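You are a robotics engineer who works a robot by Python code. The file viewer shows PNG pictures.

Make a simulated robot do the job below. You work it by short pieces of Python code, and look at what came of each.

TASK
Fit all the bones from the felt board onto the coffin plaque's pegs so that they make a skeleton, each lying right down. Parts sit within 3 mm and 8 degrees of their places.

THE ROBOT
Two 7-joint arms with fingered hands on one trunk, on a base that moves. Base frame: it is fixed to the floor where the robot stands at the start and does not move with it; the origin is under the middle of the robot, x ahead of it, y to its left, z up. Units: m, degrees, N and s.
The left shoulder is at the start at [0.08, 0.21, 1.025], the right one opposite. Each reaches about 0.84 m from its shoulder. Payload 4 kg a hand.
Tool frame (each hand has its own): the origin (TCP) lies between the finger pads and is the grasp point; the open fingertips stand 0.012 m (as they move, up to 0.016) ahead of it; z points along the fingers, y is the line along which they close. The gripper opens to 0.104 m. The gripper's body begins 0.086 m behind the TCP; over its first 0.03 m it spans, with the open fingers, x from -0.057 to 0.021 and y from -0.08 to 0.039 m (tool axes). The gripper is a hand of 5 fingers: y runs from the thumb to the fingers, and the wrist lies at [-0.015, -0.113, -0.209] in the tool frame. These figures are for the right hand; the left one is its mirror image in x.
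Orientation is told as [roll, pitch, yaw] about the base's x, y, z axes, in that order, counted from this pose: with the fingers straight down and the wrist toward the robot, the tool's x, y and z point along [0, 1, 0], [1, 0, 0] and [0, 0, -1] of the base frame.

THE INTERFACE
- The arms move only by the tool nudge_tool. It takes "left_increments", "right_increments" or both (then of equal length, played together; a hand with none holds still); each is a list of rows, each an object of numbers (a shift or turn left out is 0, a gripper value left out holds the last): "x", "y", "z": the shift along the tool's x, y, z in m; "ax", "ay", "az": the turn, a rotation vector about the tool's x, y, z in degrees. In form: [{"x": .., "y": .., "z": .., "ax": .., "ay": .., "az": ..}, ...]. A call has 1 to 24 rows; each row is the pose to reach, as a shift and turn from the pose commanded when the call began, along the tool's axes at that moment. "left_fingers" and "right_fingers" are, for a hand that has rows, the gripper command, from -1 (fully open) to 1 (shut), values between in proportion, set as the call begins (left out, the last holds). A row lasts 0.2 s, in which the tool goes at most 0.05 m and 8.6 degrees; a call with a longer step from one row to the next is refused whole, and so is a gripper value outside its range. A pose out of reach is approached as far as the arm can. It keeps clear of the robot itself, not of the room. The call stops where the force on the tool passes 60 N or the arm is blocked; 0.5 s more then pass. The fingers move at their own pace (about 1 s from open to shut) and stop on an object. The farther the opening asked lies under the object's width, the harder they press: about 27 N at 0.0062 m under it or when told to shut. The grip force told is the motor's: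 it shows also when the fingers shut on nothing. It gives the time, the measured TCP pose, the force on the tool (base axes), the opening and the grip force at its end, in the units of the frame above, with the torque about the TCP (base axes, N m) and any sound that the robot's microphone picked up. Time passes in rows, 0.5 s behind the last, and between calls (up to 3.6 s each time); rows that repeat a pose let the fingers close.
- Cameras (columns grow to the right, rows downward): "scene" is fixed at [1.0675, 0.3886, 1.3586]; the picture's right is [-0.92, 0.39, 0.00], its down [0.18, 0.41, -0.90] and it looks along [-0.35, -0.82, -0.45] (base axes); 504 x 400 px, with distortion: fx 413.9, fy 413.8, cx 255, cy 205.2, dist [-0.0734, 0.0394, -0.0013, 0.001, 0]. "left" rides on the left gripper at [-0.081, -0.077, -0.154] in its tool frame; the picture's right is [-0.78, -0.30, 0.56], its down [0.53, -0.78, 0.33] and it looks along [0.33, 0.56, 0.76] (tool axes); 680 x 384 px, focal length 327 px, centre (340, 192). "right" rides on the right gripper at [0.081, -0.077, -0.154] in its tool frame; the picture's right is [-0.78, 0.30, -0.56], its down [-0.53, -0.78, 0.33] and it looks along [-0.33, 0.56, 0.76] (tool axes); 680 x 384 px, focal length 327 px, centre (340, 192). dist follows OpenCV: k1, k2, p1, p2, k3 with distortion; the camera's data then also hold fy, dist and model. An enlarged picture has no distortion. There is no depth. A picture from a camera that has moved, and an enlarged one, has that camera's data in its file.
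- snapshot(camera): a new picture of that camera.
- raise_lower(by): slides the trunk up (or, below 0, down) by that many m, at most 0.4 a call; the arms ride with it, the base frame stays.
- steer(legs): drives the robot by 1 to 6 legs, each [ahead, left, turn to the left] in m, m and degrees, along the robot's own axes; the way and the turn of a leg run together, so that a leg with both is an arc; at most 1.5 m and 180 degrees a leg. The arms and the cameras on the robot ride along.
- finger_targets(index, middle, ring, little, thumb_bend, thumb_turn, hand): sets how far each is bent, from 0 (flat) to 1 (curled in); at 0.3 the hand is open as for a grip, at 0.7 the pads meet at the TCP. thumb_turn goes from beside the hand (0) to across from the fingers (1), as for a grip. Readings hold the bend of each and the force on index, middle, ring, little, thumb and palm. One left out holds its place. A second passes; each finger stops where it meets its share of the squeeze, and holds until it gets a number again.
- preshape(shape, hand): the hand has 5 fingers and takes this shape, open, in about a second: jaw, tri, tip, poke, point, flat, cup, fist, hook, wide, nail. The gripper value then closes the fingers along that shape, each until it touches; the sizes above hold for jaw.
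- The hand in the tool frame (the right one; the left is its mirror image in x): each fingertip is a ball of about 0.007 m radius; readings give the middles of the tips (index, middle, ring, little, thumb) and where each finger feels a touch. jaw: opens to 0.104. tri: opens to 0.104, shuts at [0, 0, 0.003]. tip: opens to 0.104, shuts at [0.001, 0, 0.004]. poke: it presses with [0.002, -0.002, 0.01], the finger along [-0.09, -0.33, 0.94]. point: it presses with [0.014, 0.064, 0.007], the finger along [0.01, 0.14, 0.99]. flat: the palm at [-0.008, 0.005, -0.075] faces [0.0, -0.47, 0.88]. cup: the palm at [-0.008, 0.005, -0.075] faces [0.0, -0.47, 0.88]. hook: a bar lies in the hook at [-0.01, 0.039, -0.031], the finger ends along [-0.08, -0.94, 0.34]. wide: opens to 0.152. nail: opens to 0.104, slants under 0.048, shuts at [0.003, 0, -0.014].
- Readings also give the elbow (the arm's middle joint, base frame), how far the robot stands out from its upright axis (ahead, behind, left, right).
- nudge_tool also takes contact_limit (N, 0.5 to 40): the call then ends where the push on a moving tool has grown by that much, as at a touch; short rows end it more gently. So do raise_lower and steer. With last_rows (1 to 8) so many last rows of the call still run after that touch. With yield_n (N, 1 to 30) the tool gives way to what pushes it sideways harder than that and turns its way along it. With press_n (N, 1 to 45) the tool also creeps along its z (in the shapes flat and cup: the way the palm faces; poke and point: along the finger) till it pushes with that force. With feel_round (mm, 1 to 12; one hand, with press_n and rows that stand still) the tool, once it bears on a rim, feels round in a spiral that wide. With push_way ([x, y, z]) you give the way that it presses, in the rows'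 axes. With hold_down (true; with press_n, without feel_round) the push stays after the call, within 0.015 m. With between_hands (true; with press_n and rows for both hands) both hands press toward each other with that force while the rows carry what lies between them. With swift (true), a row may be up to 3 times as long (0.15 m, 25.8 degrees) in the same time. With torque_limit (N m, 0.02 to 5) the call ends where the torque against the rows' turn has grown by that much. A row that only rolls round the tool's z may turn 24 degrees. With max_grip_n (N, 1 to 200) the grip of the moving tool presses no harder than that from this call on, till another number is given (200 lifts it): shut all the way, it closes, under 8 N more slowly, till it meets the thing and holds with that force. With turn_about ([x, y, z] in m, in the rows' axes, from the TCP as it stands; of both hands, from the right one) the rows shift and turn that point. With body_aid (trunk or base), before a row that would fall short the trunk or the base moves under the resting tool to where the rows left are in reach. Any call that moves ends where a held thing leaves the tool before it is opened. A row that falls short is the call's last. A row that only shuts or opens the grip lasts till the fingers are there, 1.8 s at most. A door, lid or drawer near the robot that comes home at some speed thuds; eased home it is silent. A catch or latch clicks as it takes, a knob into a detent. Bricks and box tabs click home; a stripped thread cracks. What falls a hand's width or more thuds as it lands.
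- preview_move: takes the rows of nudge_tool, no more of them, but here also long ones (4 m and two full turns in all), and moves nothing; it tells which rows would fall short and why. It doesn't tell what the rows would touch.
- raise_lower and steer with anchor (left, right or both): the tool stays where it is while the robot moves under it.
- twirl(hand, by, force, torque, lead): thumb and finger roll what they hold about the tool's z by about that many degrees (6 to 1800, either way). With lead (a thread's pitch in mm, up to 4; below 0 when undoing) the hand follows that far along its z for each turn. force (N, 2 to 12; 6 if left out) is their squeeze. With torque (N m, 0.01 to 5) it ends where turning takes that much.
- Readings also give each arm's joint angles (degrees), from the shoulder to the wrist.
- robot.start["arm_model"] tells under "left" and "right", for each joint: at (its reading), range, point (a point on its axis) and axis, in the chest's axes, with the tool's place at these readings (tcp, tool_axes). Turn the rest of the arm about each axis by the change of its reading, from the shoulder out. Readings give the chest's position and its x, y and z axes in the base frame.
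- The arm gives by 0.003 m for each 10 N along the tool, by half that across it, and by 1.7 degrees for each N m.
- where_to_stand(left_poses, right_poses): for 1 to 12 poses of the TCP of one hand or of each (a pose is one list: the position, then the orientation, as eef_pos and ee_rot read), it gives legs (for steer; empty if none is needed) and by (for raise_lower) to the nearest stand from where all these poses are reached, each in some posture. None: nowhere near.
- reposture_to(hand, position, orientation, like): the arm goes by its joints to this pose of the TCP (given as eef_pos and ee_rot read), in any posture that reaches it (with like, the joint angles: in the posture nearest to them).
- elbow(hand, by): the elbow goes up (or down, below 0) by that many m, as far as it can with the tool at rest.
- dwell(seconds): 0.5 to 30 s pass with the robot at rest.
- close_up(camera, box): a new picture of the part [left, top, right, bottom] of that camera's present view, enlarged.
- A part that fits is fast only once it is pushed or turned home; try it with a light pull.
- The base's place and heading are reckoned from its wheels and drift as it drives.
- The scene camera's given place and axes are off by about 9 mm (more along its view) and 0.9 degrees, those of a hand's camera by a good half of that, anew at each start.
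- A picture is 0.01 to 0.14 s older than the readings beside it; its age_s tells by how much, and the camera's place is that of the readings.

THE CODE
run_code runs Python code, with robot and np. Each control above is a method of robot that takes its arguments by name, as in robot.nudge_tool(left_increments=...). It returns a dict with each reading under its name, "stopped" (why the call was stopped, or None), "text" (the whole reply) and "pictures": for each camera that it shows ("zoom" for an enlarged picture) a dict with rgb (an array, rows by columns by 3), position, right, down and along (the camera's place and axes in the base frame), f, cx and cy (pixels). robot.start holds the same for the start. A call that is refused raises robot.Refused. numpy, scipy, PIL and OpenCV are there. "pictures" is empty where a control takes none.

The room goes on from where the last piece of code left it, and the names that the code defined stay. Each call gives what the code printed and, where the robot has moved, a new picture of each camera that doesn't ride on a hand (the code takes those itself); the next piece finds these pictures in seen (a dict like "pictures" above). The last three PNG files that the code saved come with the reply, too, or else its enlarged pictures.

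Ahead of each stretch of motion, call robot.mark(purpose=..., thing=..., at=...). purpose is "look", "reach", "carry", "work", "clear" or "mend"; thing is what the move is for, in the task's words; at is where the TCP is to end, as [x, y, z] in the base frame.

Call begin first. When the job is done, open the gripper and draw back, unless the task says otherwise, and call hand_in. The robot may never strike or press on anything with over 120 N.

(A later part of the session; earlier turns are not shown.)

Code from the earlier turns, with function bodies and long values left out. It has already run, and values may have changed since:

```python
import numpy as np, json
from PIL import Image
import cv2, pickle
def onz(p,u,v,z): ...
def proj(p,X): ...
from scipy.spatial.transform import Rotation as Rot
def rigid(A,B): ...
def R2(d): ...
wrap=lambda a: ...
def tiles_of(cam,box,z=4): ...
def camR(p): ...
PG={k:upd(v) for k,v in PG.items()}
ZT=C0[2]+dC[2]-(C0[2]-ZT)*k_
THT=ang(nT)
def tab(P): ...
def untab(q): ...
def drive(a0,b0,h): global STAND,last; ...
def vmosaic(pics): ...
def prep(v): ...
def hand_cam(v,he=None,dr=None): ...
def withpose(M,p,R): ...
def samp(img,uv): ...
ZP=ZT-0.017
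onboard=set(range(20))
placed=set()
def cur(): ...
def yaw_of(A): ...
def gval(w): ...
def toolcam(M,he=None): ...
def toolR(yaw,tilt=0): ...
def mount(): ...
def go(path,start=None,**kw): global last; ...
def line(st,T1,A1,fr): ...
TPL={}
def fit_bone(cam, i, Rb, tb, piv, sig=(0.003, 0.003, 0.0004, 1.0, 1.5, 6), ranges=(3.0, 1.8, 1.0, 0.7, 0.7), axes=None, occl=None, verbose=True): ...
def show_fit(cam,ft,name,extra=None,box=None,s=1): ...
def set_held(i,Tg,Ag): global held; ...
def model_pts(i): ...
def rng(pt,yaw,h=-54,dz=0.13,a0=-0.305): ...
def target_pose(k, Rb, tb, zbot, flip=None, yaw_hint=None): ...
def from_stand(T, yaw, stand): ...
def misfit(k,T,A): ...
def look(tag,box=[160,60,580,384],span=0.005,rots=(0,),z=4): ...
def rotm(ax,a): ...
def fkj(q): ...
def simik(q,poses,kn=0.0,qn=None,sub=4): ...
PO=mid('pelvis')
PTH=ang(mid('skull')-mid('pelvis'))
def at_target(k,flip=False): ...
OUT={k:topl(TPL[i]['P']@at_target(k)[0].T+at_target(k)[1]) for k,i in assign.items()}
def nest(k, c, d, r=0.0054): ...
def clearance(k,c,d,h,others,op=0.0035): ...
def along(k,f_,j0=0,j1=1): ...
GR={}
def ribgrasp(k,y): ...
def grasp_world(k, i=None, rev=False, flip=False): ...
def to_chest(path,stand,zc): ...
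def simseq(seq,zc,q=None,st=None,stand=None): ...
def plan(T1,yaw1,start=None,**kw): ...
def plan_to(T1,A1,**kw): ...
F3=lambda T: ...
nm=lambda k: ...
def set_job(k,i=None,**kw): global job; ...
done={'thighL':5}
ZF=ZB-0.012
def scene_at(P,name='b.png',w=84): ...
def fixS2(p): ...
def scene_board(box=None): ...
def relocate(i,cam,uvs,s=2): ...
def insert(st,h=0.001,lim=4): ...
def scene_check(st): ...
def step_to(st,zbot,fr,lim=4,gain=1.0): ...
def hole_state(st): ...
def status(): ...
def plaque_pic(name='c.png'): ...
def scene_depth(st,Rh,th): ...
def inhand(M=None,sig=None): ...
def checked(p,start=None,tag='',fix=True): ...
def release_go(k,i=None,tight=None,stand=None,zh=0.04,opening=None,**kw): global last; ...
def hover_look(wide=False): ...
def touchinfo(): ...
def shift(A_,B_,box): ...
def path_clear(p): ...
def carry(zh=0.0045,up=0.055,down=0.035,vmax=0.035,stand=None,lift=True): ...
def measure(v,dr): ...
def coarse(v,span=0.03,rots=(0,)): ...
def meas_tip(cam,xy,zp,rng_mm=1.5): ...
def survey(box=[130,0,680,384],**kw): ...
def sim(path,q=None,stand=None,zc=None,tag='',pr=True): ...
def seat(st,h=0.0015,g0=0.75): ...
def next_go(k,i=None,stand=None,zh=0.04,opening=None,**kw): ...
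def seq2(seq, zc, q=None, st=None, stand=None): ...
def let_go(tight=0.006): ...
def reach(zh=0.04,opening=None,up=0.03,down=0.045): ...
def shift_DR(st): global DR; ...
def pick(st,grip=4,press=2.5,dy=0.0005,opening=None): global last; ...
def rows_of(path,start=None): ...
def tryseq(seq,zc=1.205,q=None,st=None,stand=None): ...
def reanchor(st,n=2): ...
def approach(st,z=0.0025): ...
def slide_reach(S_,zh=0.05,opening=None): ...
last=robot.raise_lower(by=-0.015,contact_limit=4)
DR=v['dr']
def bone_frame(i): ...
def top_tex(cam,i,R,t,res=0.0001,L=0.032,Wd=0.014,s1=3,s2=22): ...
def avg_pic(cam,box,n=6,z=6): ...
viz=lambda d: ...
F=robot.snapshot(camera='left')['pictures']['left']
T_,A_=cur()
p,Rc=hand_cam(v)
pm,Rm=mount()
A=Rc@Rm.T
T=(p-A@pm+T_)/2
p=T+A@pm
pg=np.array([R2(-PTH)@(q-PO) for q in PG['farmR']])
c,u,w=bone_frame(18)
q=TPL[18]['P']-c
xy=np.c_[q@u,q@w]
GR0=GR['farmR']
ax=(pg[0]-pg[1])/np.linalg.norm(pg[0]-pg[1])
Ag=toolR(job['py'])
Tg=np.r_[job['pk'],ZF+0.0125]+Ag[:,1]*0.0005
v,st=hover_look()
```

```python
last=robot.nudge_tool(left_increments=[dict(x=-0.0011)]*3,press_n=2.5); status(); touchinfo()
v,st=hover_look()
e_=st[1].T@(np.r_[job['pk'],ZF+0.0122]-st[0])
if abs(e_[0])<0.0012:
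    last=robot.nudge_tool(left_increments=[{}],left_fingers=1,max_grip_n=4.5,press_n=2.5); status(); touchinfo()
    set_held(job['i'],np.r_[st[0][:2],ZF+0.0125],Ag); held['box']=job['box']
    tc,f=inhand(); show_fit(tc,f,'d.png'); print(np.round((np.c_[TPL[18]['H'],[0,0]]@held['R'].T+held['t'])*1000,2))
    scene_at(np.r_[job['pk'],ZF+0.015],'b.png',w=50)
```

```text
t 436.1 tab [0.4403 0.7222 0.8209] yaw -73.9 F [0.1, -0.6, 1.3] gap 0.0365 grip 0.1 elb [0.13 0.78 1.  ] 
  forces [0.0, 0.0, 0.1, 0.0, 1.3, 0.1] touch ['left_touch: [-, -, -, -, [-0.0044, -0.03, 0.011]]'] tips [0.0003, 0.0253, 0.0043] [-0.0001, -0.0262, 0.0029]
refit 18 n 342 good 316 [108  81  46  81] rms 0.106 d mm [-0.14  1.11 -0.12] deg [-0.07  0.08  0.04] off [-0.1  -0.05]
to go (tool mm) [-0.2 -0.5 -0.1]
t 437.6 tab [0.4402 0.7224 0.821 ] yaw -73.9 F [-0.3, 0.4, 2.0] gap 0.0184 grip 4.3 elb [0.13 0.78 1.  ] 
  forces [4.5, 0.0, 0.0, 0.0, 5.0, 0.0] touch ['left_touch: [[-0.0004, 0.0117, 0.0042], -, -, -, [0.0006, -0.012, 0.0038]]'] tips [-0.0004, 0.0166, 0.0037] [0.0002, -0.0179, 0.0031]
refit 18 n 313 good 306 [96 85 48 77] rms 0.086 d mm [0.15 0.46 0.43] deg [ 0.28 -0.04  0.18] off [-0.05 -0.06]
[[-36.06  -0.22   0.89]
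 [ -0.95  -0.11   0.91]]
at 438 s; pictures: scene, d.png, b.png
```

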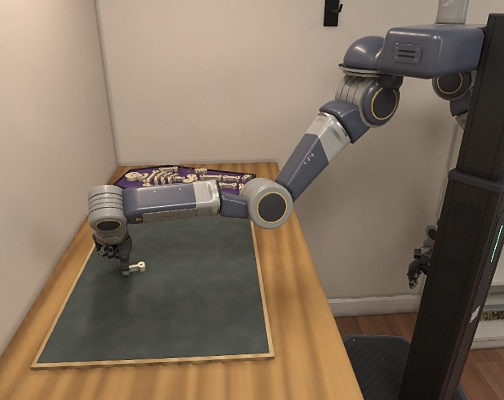

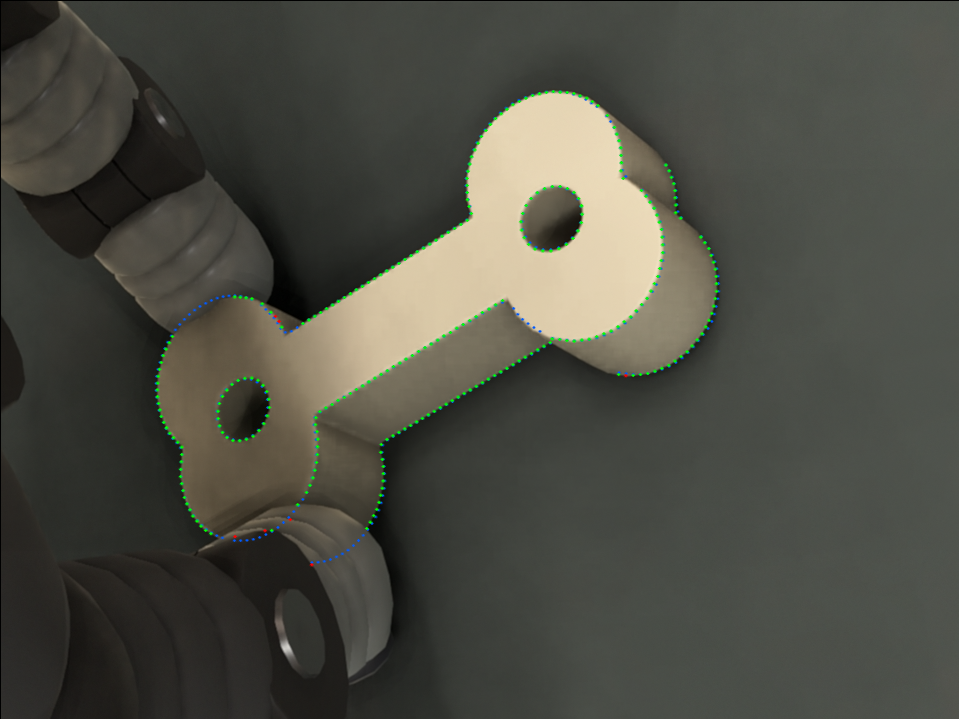

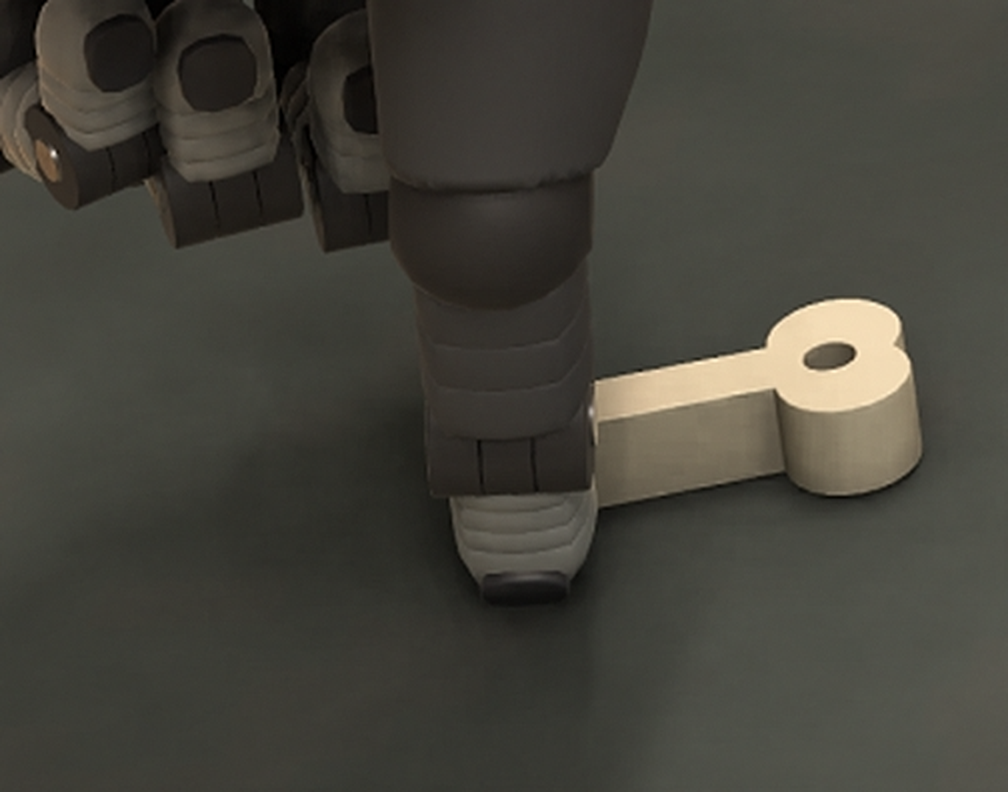

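```python
S_=(-0.306,0.42,-53.2); t_pick=held['t'].copy()
Tp,Ap,fl=target_pose(job['k'],held['R'],held['t'],ZT+0.0045,flip=True); held['flip']=fl
T1,y1=from_stand(Tp+[0,0,0.022],yaw_of(Ap),S_); T0,A0_=cur(); y0=yaw_of(A0_)
robot.mark(purpose='carry',thing=nm('farmR')+' to its pegs',at=F3(Tp-[0,0,0.019]))
s1=(T0+[0,0,0.012],A0_); fr=0.6; Tm=np.r_[T0[:2]+(T1[:2]-T0[:2])*fr,0.852]
p=[(T0+[0,0,0.004],A0_),s1]+plan(Tm,y0+wrap(y1-y0)*fr,up=0.008,start=s1,vmax=0.024)
go(checked(p)); touchinfo()
if last['stopped']: raise RuntimeError('stopped')
tc,f=inhand(); show_fit(tc,f,'a.png'); print(np.round((held['t']-t_pick)*1000,2))
scene_at(cur()[0],'b.png',w=60)
```

```text
n16 err 0/0 elbclr 0.175 elb b 0.69 minmarg 23 j6 q [50, 52, -20, 49, 53, -88, -73]
aim fix mm [ 1.1  1.  -0.1]
t 441.7 tab [0.3911 0.4774 0.8526] yaw -93.8 F [-0.5, 0.5, 0.5] gap 0.0187 grip 5.0 elb [0.13 0.69 0.99] 
  forces [4.8, 0.0, 0.1, 0.0, 4.7, 0.1] touch ['left_touch: [[0.0004, 0.012, 0.0046], -, -, -, [0.0002, -0.0122, 0.0028]]'] tips [-0.0004, 0.0166, 0.0037] [0.0002, -0.0179, 0.0031]
refit 18 n 290 good 282 [91 66 48 77] rms 0.082 d mm [0.16 0.06 0.37] deg [-0.31  0.75 -1.  ] off [-0.07 -0.08]
[-0.05 -0.04  0.2 ]
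at 442 s; pictures: scene, a.png, b.png
```

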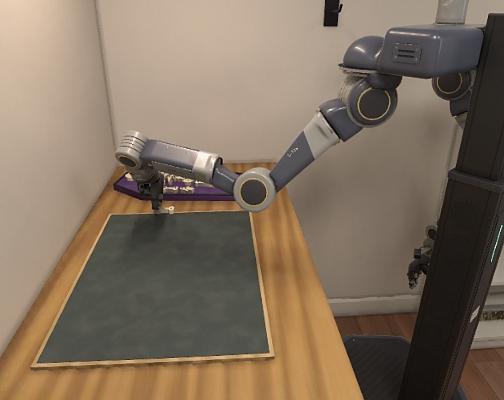

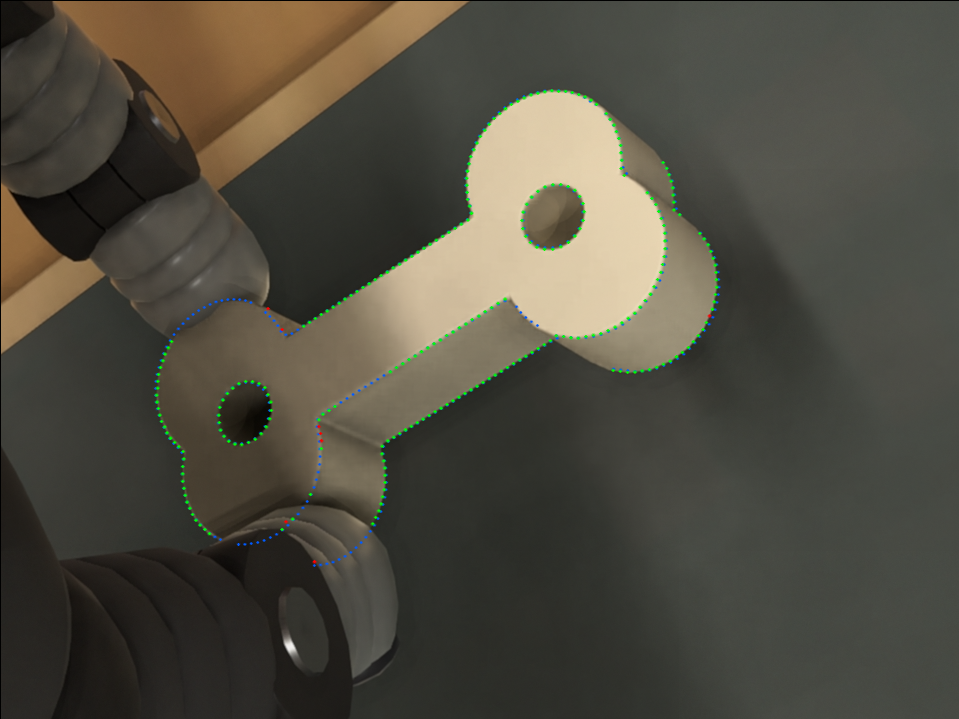

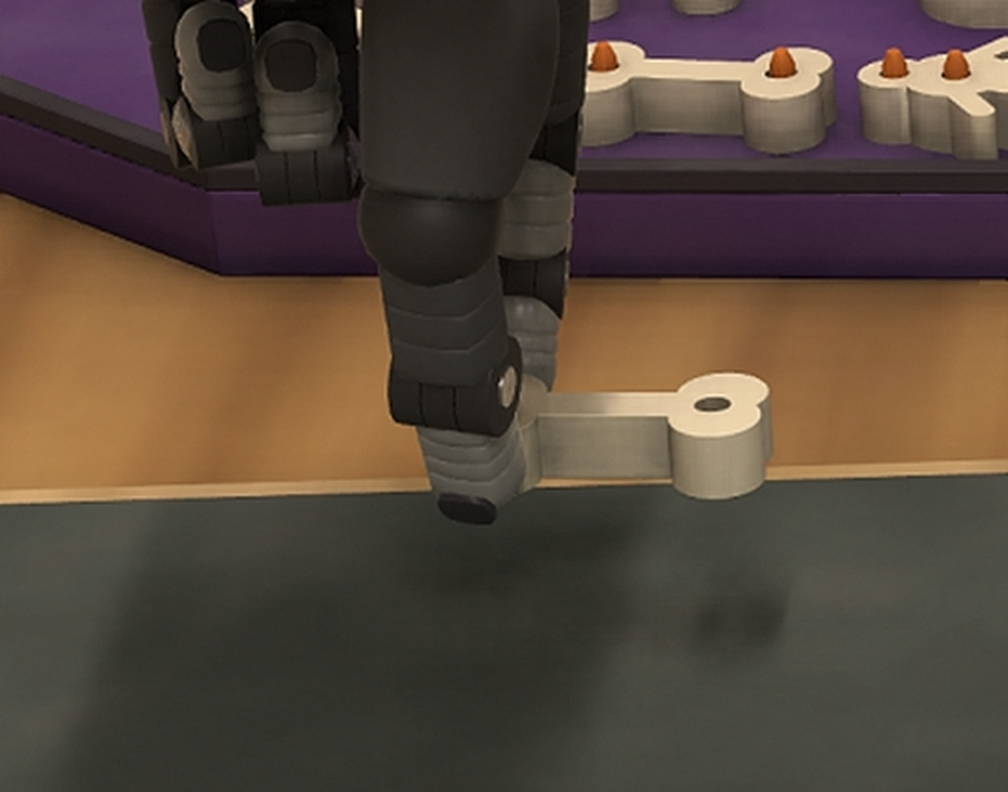

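```python
Tp,Ap,fl=target_pose(job['k'],held['R'],held['t'],ZT+0.0045,flip=True)
T1,y1=from_stand(Tp+[0,0,0.022],yaw_of(Ap),S_)
go(checked(plan(T1,y1,up=0.018,vmax=0.024))); touchinfo()
if last['stopped']: raise RuntimeError('stopped')
tc,f=inhand(); show_fit(tc,f,'d.png')
if f['good'].sum()<150 or np.abs(np.degrees(f['x'][3:5])).max()>3: raise RuntimeError('shifted')
drive(*S_); status(); touchinfo()
v,st=survey(span=0.02,rots=(-1,-0.5,0,0.5,1)); scene_check(st); print(v['dr'],DR,last['left_joint angles'])
```

```text
n9 err 0/0 elbclr 0.184 elb b 0.59 minmarg 22 j4 q [29, 68, -20, 24, 55, -81, -78]
aim fix mm [ 0.3 -1.8  0.3]
t 444.1 tab [0.3577 0.3181 0.8734] yaw -107.7 F [-0.1, 0.2, -0.2] gap 0.0207 grip 5.3 elb [0.16 0.59 1.05] 
  forces [4.7, 0.1, 0.0, 0.1, 4.7, 0.0] touch ['left_touch: [[-0.0001, 0.012, 0.0045], -, -, -, [0.001, -0.0122, 0.0023]]'] tips [-0.0004, 0.0166, 0.0037] [0.0002, -0.0179, 0.0031]
refit 18 n 228 good 217 [31 77 48 61] rms 0.083 d mm [ 0.53 -0.12  0.26] deg [0.09 0.94 0.8 ] off [-0.05 -0.08]
leg [ 0.171 -0.128  0.123] stopped None base [ -0.306   0.425 -53.323]
t 446.4 tab [0.3566 0.1106 0.8739] yaw -107.6 F [0.2, 0.6, -0.5] gap 0.0209 grip 4.3 elb [0.16 0.38 1.06] 
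  forces [4.7, 0.0, 0.0, 0.1, 4.6, 0.0] touch ['left_touch: [[-0.0001, 0.0122, 0.0039], -, -, -, [0.0005, -0.0122, 0.0031]]'] tips [-0.0004, 0.0166, 0.0037] [0.0002, -0.0179, 0.0031]
locate n 11 rms 1.21 dz mm 0.47 tilt [-0.   -0.04] vs reading mm [ 3.3 -4.1  0.7] 0.13
refit 18 n 295 good 283 [95 65 48 75] rms 0.084 d mm [ 0.49 -0.14  0.19] deg [0.17 1.06 0.59] off [-0.04 -0.08]
scene depth mm 0.31 q 2.45
refit 18 n 295 good 283 [96 63 48 76] rms 0.087 d mm [ 0.42 -0.21  0.03] deg [0.21 1.22 0.54] off [-0.02 -0.09]
hole-peg mm (a,b) [[3.36, 2.87], [3.51, 3.56]] above tips [25.7 25.2]
[-0.01373067 -0.01436842  1.38539416] [-0.0100093  -0.00423415  0.94094828] [30.0, 66.7, -20.8, 26.6, 56.3, -82.4, -77.1]
at 446 s; pictures: scene, d.png, a.png, b.png
```

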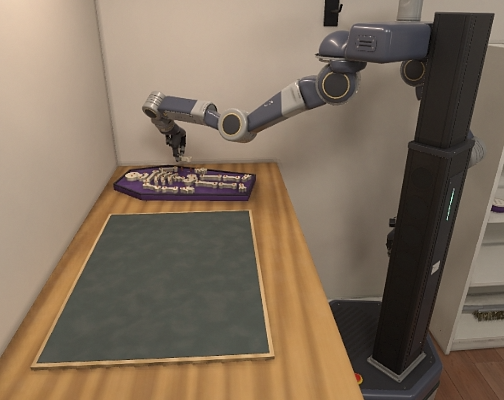

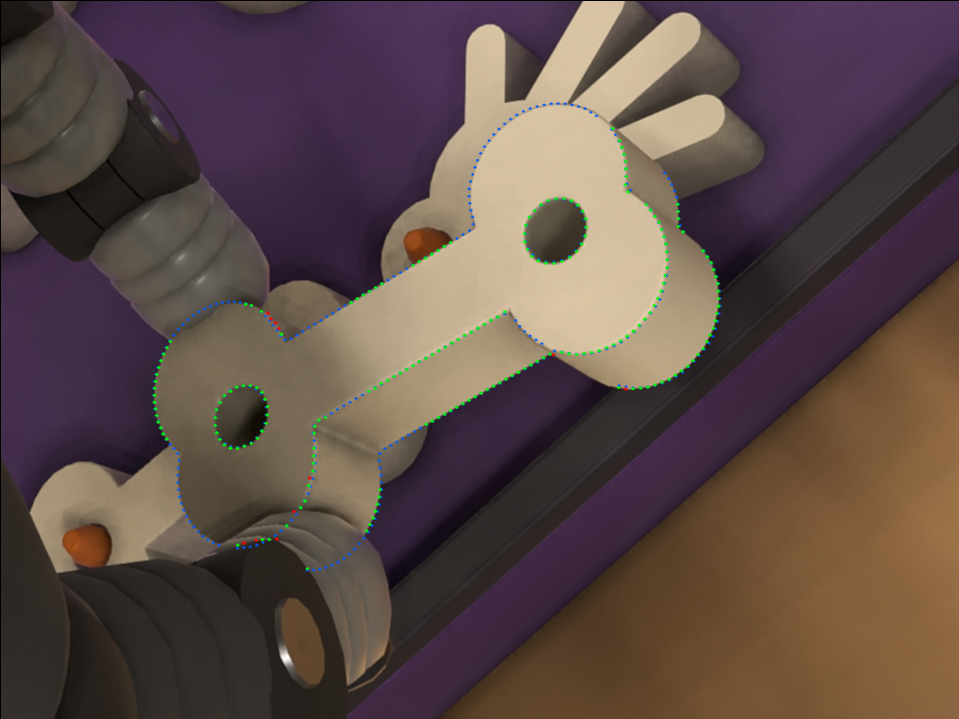

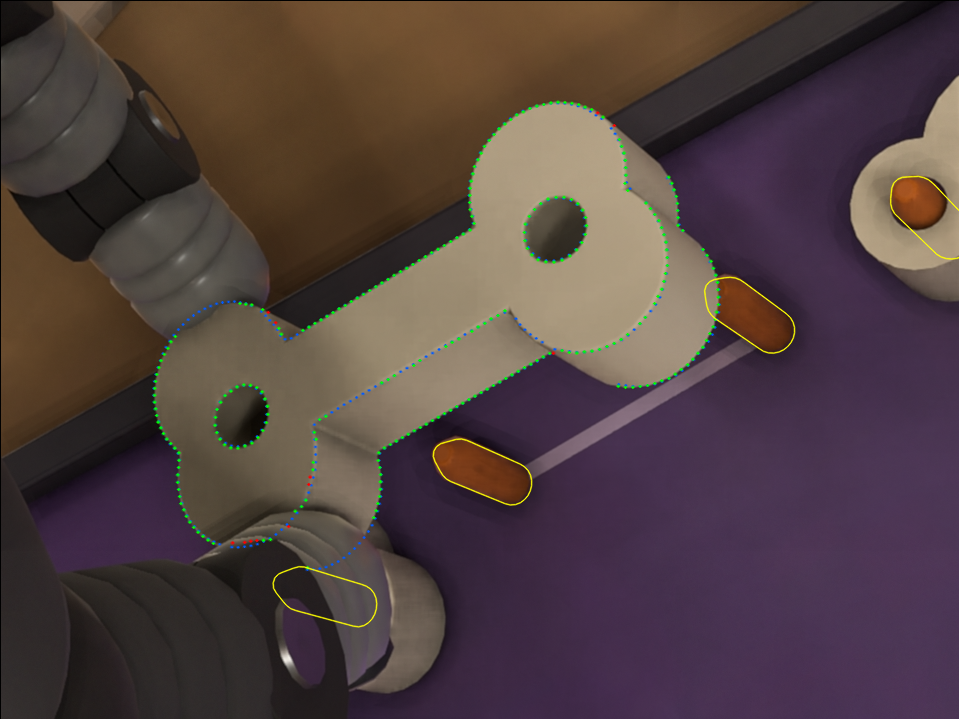

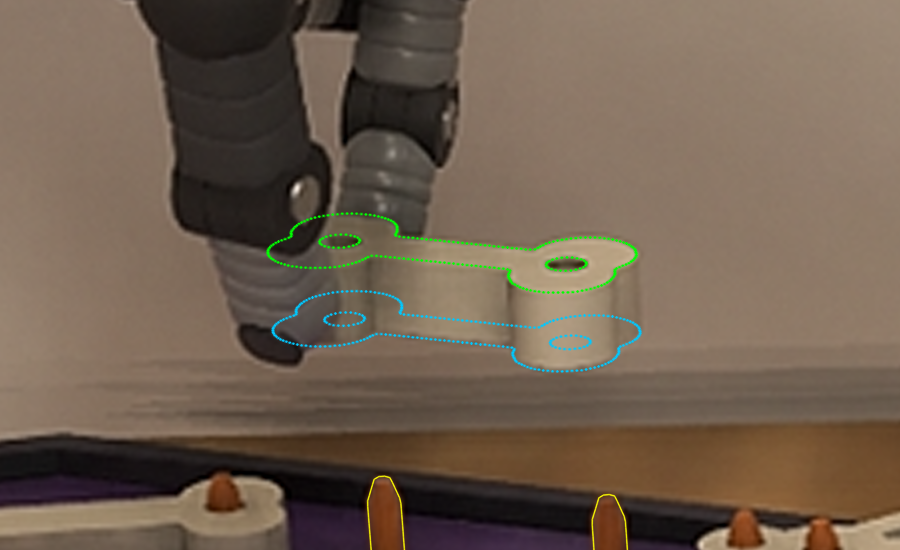

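```python
DR=v['dr']
cam=withpose(toolcam(vmosaic(tiles_of('left',held['box'],6))),*v['cam'])
for u_,v_ in ((10,497),(660,140)): print('rim foot, plaque frame',np.round(R2(-PTH)@(onz(cam,u_,v_,ZP)[:2]-PO),4))
Tp,Ap,_=target_pose(job['k'],held['R'],held['t'],ZP+0.003,flip=True); checked(line(st,Tp,Ap,[(1,.3),(1,.6),(1,1)]),start=st,fix=False)
v,st=approach(st,0.003)
v,st=seat(st,h=0.0045); scene_check(st); touchinfo()
```

```text
rim foot, plaque frame [ 0.1231 -0.1318]
rim foot, plaque frame [ 0.0217 -0.1174]
                 n3 err 0/0 elbclr 0.242 elb b 0.38 minmarg 17 j4 q [28, 66, -20, 19, 57, -77, -81]
t 447.6 tab [0.3592 0.1053 0.8505] yaw -106.6 F [0.3, -0.2, -1.0] gap 0.0209 grip 4.3 elb [0.16 0.38 1.05] 
locate n 8 rms 0.77 dz mm 1.66 tilt [-0.03  0.03] vs reading mm [-2.3  0.5  2.1] 0.01
refit 18 n 305 good 294 [83 85 48 78] rms 0.083 d mm [ 0.43 -0.18  0.09] deg [0.06 1.22 0.55] off [-0.01 -0.08]
scene depth mm 0.33 q 2.42
refit 18 n 304 good 290 [83 81 48 78] rms 0.079 d mm [ 0.38 -0.25 -0.04] deg [0.08 1.33 0.5 ] off [ 0.   -0.08]
hole-peg mm (a,b) [[-0.92, 0.04], [-0.96, 0.18]] above tips [3.4 3.4]
t 448.7 tab [0.3588 0.1049 0.8466] yaw -106.0 F [0.5, -0.9, 0.2] gap 0.0209 grip 4.2 elb [0.15 0.38 1.05] 
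locate n 9 rms 0.72 dz mm 1.46 tilt [-0.02  0.04] vs reading mm [-0.3 -0.2  1.9] -0.07
refit 18 n 301 good 291 [82 83 48 78] rms 0.08 d mm [ 0.39 -0.24 -0.01] deg [0.08 1.35 0.48] off [ 0.   -0.08]
scene depth mm 0.07 q 2.44
hole-peg mm (a,b) [[0.68, -0.48], [0.55, -0.65]] above tips [-0.7 -0.7]
err mm [ 0.66 -0.43 -0.97] deg [-0.12 -0.03 -0.3 ]
t 450.0 tab [0.3587 0.1037 0.8344] yaw -106.0 F [0.1, 0.6, -0.6] gap 0.021 grip 4.3 elb [0.16 0.38 1.05] 
locate n 10 rms 0.61 dz mm 0.8 tilt [-0.04  0.03] vs reading mm [0.  1.1 2.2] -0.08
refit 18 n 316 good 304 [96 82 48 78] rms 0.08 d mm [ 0.37 -0.19 -0.07] deg [0.26 1.4  0.27] off [-0.   -0.09]
scene depth mm -0.14 q 2.45
hole-peg mm (a,b) [[0.45, -0.33], [0.28, -0.62]] above tips [-12.5 -12.5]
err mm [ 0.46 -0.27 -0.1 ] deg [-0.18 -0.09 -0.32]
  forces [4.7, 0.0, 0.1, 0.1, 4.6, 0.1] touch ['left_touch: [[0.0006, 0.012, 0.0042], -, -, -, [0.0015, -0.0118, 0.0029]]'] tips [-0.0004, 0.0166, 0.0037] [0.0002, -0.0179, 0.0031]
at 450 s; pictures: scene, a.png, b.png
```

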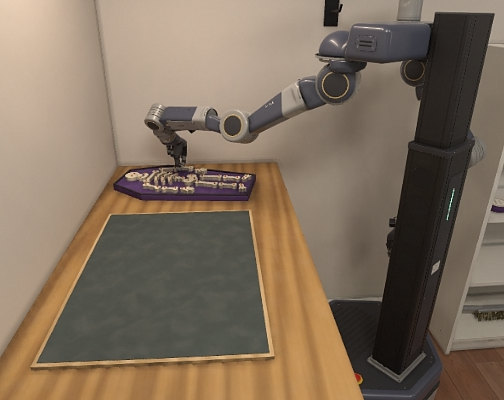

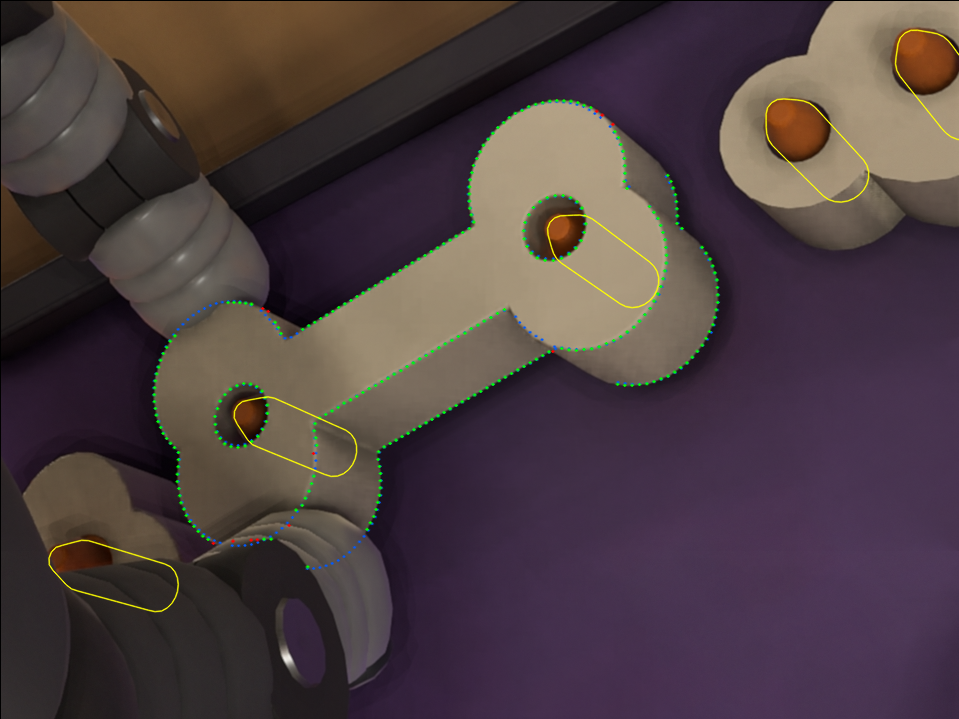

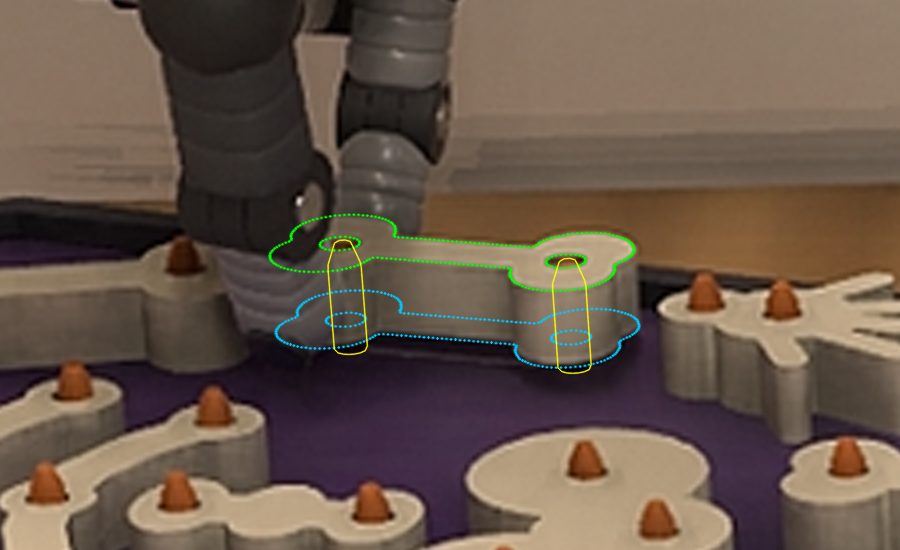

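```python
T0,A0_=cur(); s1=(T0+[0,0,0.016],A0_)
for tgt,yw in [((0.36,0.30,0.96),-90),((0.38,0.30,0.97),-75),((0.33,0.33,0.95),-75),((0.38,0.28,0.98),-60)]:
    p=plan(np.r_[untab(np.array(tgt[:2])),tgt[2]],yw+THT,up=0.06,start=s1); sim([s1]+p,tag=str(tgt))
```

```text
(0.36, 0.3, 0.96) n9 err 0/0 elbclr 0.185 elb b 0.38 minmarg 10 j6 q [55, 53, -17, 70, 53, -105, -58]
(0.38, 0.3, 0.97) n9 err 0/0 elbclr 0.183 elb b 0.38 minmarg 15 j6 q [54, 53, -17, 74, 48, -100, -45]
(0.33, 0.33, 0.95) n10 err 0/0 elbclr 0.145 elb b 0.38 minmarg 10 j6 q [59, 43, -16, 88, 47, -105, -45]
(0.38, 0.28, 0.98) n10 err 0/0 elbclr 0.175 elb b 0.38 minmarg 19 j4 q [52, 51, -17, 81, 39, -96, -28]
at 450 s; pictures: none, as the robot has not moved
```

```python
let_go(0.006)
Tend=np.r_[untab(np.array([0.38,0.30])),0.98]
robot.mark(purpose='clear',thing='skeleton on the coffin plaque',at=F3(Tend))
go(checked(plan(Tend,-72+THT,up=0.07),fix=False),left_fingers=-1)
M_=plaque_pic()
Mh=vmosaic(tiles_of('left',[250,0,680,384],3)); Image.fromarray(Mh['rgb']).save('a.png'); print(last['left_finger_gap'],last['left_ft_force'])
```

```text
t 451.9 tab [0.359  0.1044 0.8524] yaw -106.5 F [0.9, -0.4, -0.9] gap 0.03 grip 0.0 elb [0.16 0.38 1.05] 
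                 n9 err 0/0 elbclr 0.184 elb b 0.38 minmarg 15 j6 q [54, 53, -16, 75, 46, -100, -41]
t 454.2 tab [0.3797 0.3026 0.9801] yaw -72.0 F [-0.9, 0.7, -0.2] gap 0.0939 grip 0.0 elb [0.14 0.49 0.99] 
0.0939 [-0.9, 0.7, -0.2]
at 457 s; pictures: scene, c.png, a.png
```

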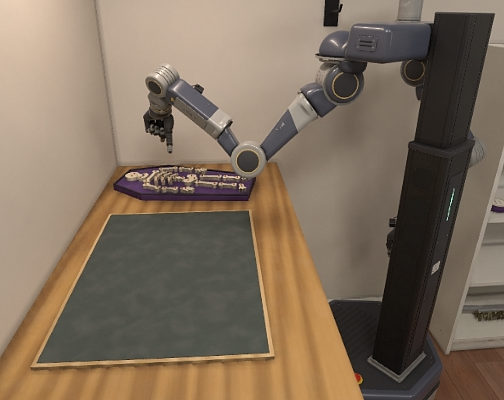

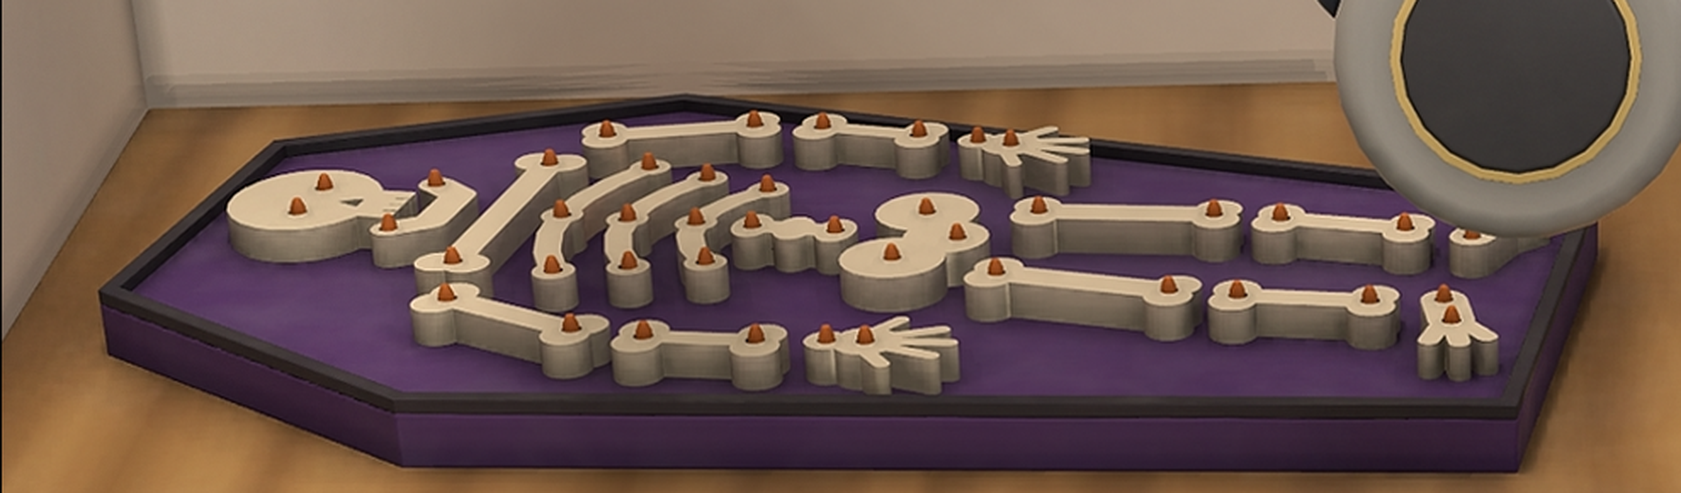

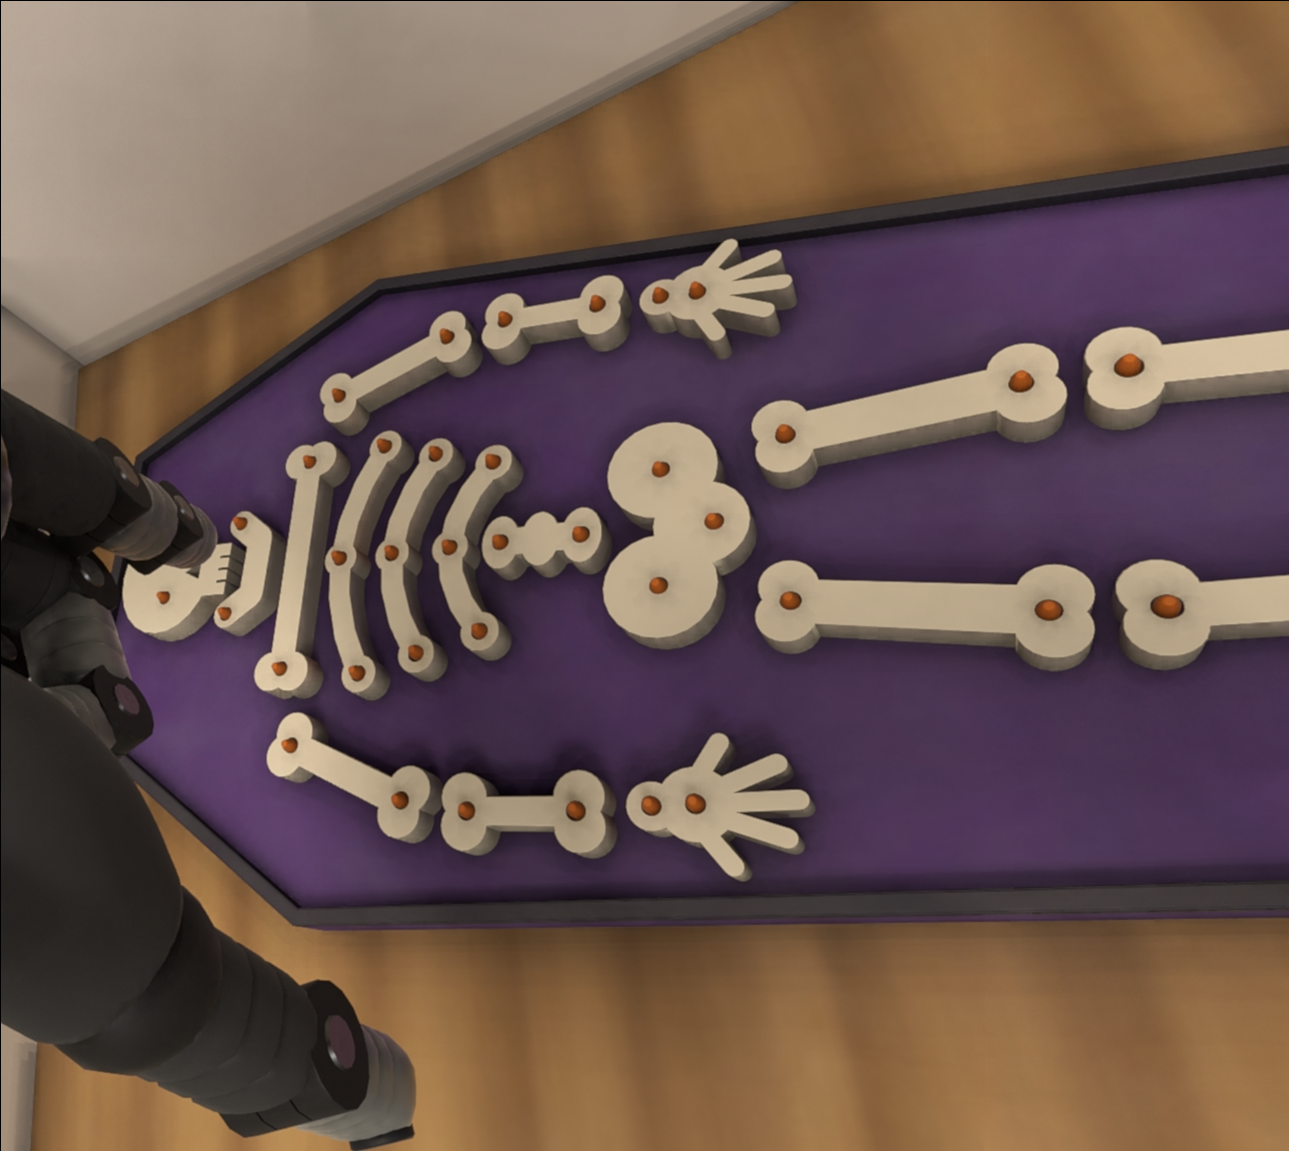

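```python
placed.add('farmR'); done['farmR']=18
v,st=look('final',box=[250,0,680,384],span=0.006,rots=(0,),z=4)
camH=withpose(v['M'],*v['cam']); imS=cv2.GaussianBlur(M_['rgb'].astype(np.float32),(0,0),0.7)
for k,i in done.items():
    H=TPL[i]['H']; best=None
    cands=[]
    for fl in (False,True):
        R,t,th=rigid(H[::-1] if fl else H,PG[k]); P=TPL[i]['P']@R.T+t; q=(P-PO)@R2(PTH)
        cands.append((np.mean([np.linalg.norm(OUT[k]-x,axis=1).min() for x in q[::5]])+np.abs((H[::-1] if fl else H)@R.T+t-PG[k]).max(),R,t))
    _,R,t=min(cands,key=lambda c_:c_[0]); Rb=np.eye(3); Rb[:2,:2]=R; tb=np.r_[t,ZP+0.012]
    P,N,ish=model_pts(i); P=P[ish==0]; N=N[ish==0]; W=np.c_[P,np.zeros(len(P))]@Rb.T+tb; T3=np.c_[-N[:,1],N[:,0],np.zeros(len(N))]@Rb.T
    tg=proj(M_,W+T3*0.0003)-proj(M_,W); nr=np.c_[tg[:,1],-tg[:,0]]; nr/=np.linalg.norm(nr,axis=1)[:,None]; dz=np.arange(-2,6.01,0.1)/1000; sc=[]
    for d in dz:
        uv=proj(M_,W+[0,0,d])[:,None]; sc.append(np.minimum(np.linalg.norm(samp(imS,uv+0.8*nr[:,None])[:,0]-samp(imS,uv-0.8*nr[:,None])[:,0],axis=1),70).mean())
    s=f'{k:7s} top dz {dz[np.argmax(sc)]*1000:+.1f} mm'
    uv=proj(camH,W)
    if k!='skull' and uv.min()>10 and uv[:,0].max()<camH['rgb'].shape[1]-10:
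        try:
            f=fit_bone(camH,i,Rb,tb,np.r_[PG[k].mean(0),ZP+0.012],sig=(.002,.002,.0001,.1,.1,4),verbose=False); s+=f"  shift {np.linalg.norm(f['x'][:2])*1000:.1f} mm, turn {np.degrees(f['x'][5]):+.1f} deg"
        except Exception as e: s+=' (no fit)'
    print(s)
print(len(done),onboard)
```

```text
locate n 37 rms 0.64 dz mm 0.21 tilt [-0.   -0.02] vs reading mm [-0.6 -0.8  1.3] -0.18
thighL  top dz +0.2 mm  shift 0.3 mm, turn +0.0 deg
thighR  top dz +0.2 mm  shift 0.2 mm, turn -0.2 deg
handL   top dz -0.1 mm  shift 0.3 mm, turn +0.2 deg
farmL   top dz -0.3 mm  shift 0.5 mm, turn -0.3 deg
footR   top dz -0.8 mm
handR   top dz +0.0 mm  shift 0.6 mm, turn +0.5 deg
rib2    top dz -0.1 mm  shift 0.8 mm, turn -0.1 deg
rib1    top dz -0.2 mm  shift 0.2 mm, turn -0.1 deg
collar  top dz +0.3 mm  shift 1.0 mm, turn +0.2 deg
skull   top dz +0.1 mm
jaw     top dz +0.0 mm  shift 0.9 mm, turn -0.7 deg
uarmL   top dz +0.0 mm  shift 0.4 mm, turn -0.1 deg
footL   top dz +0.1 mm
pelvis  top dz +0.1 mm  shift 0.9 mm, turn -0.1 deg
shinR   top dz +0.1 mm
shinL   top dz +0.1 mm
rib3    top dz -0.1 mm  shift 0.7 mm, turn -0.2 deg
spine   top dz +0.1 mm  shift 0.8 mm, turn -0.3 deg
uarmR   top dz +0.0 mm  shift 0.6 mm, turn +0.1 deg
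farmR   top dz -0.1 mm  shift 0.8 mm, turn -0.0 deg
20 set()
at 461 s; pictures: 3298_zoom.png, 3299_zoom.png, 3300_zoom.png
```

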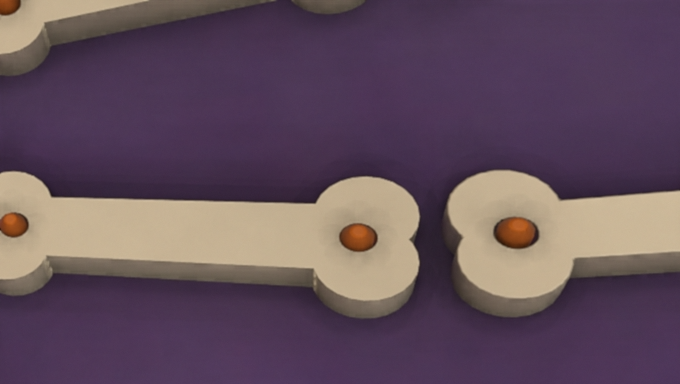

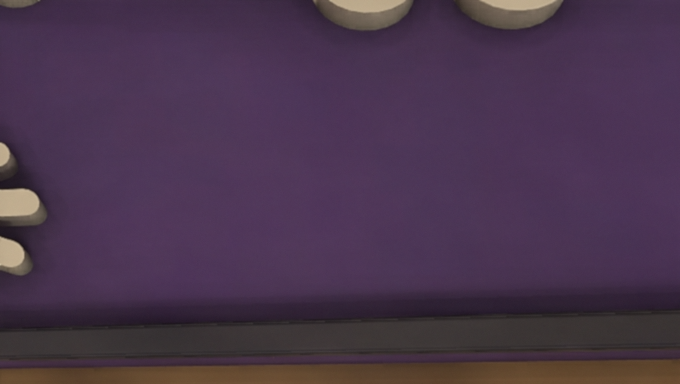

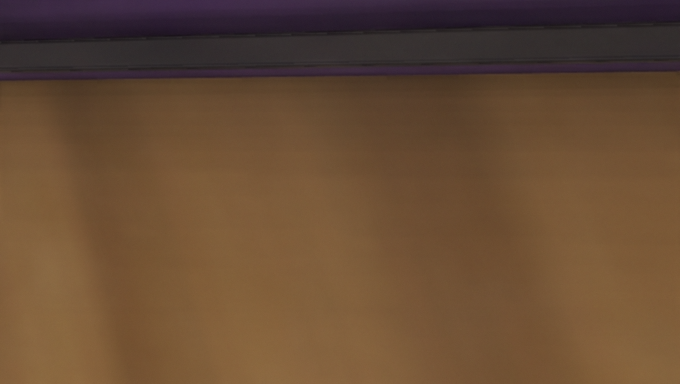

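Request:
hand_in()

```text
Handed in.
```

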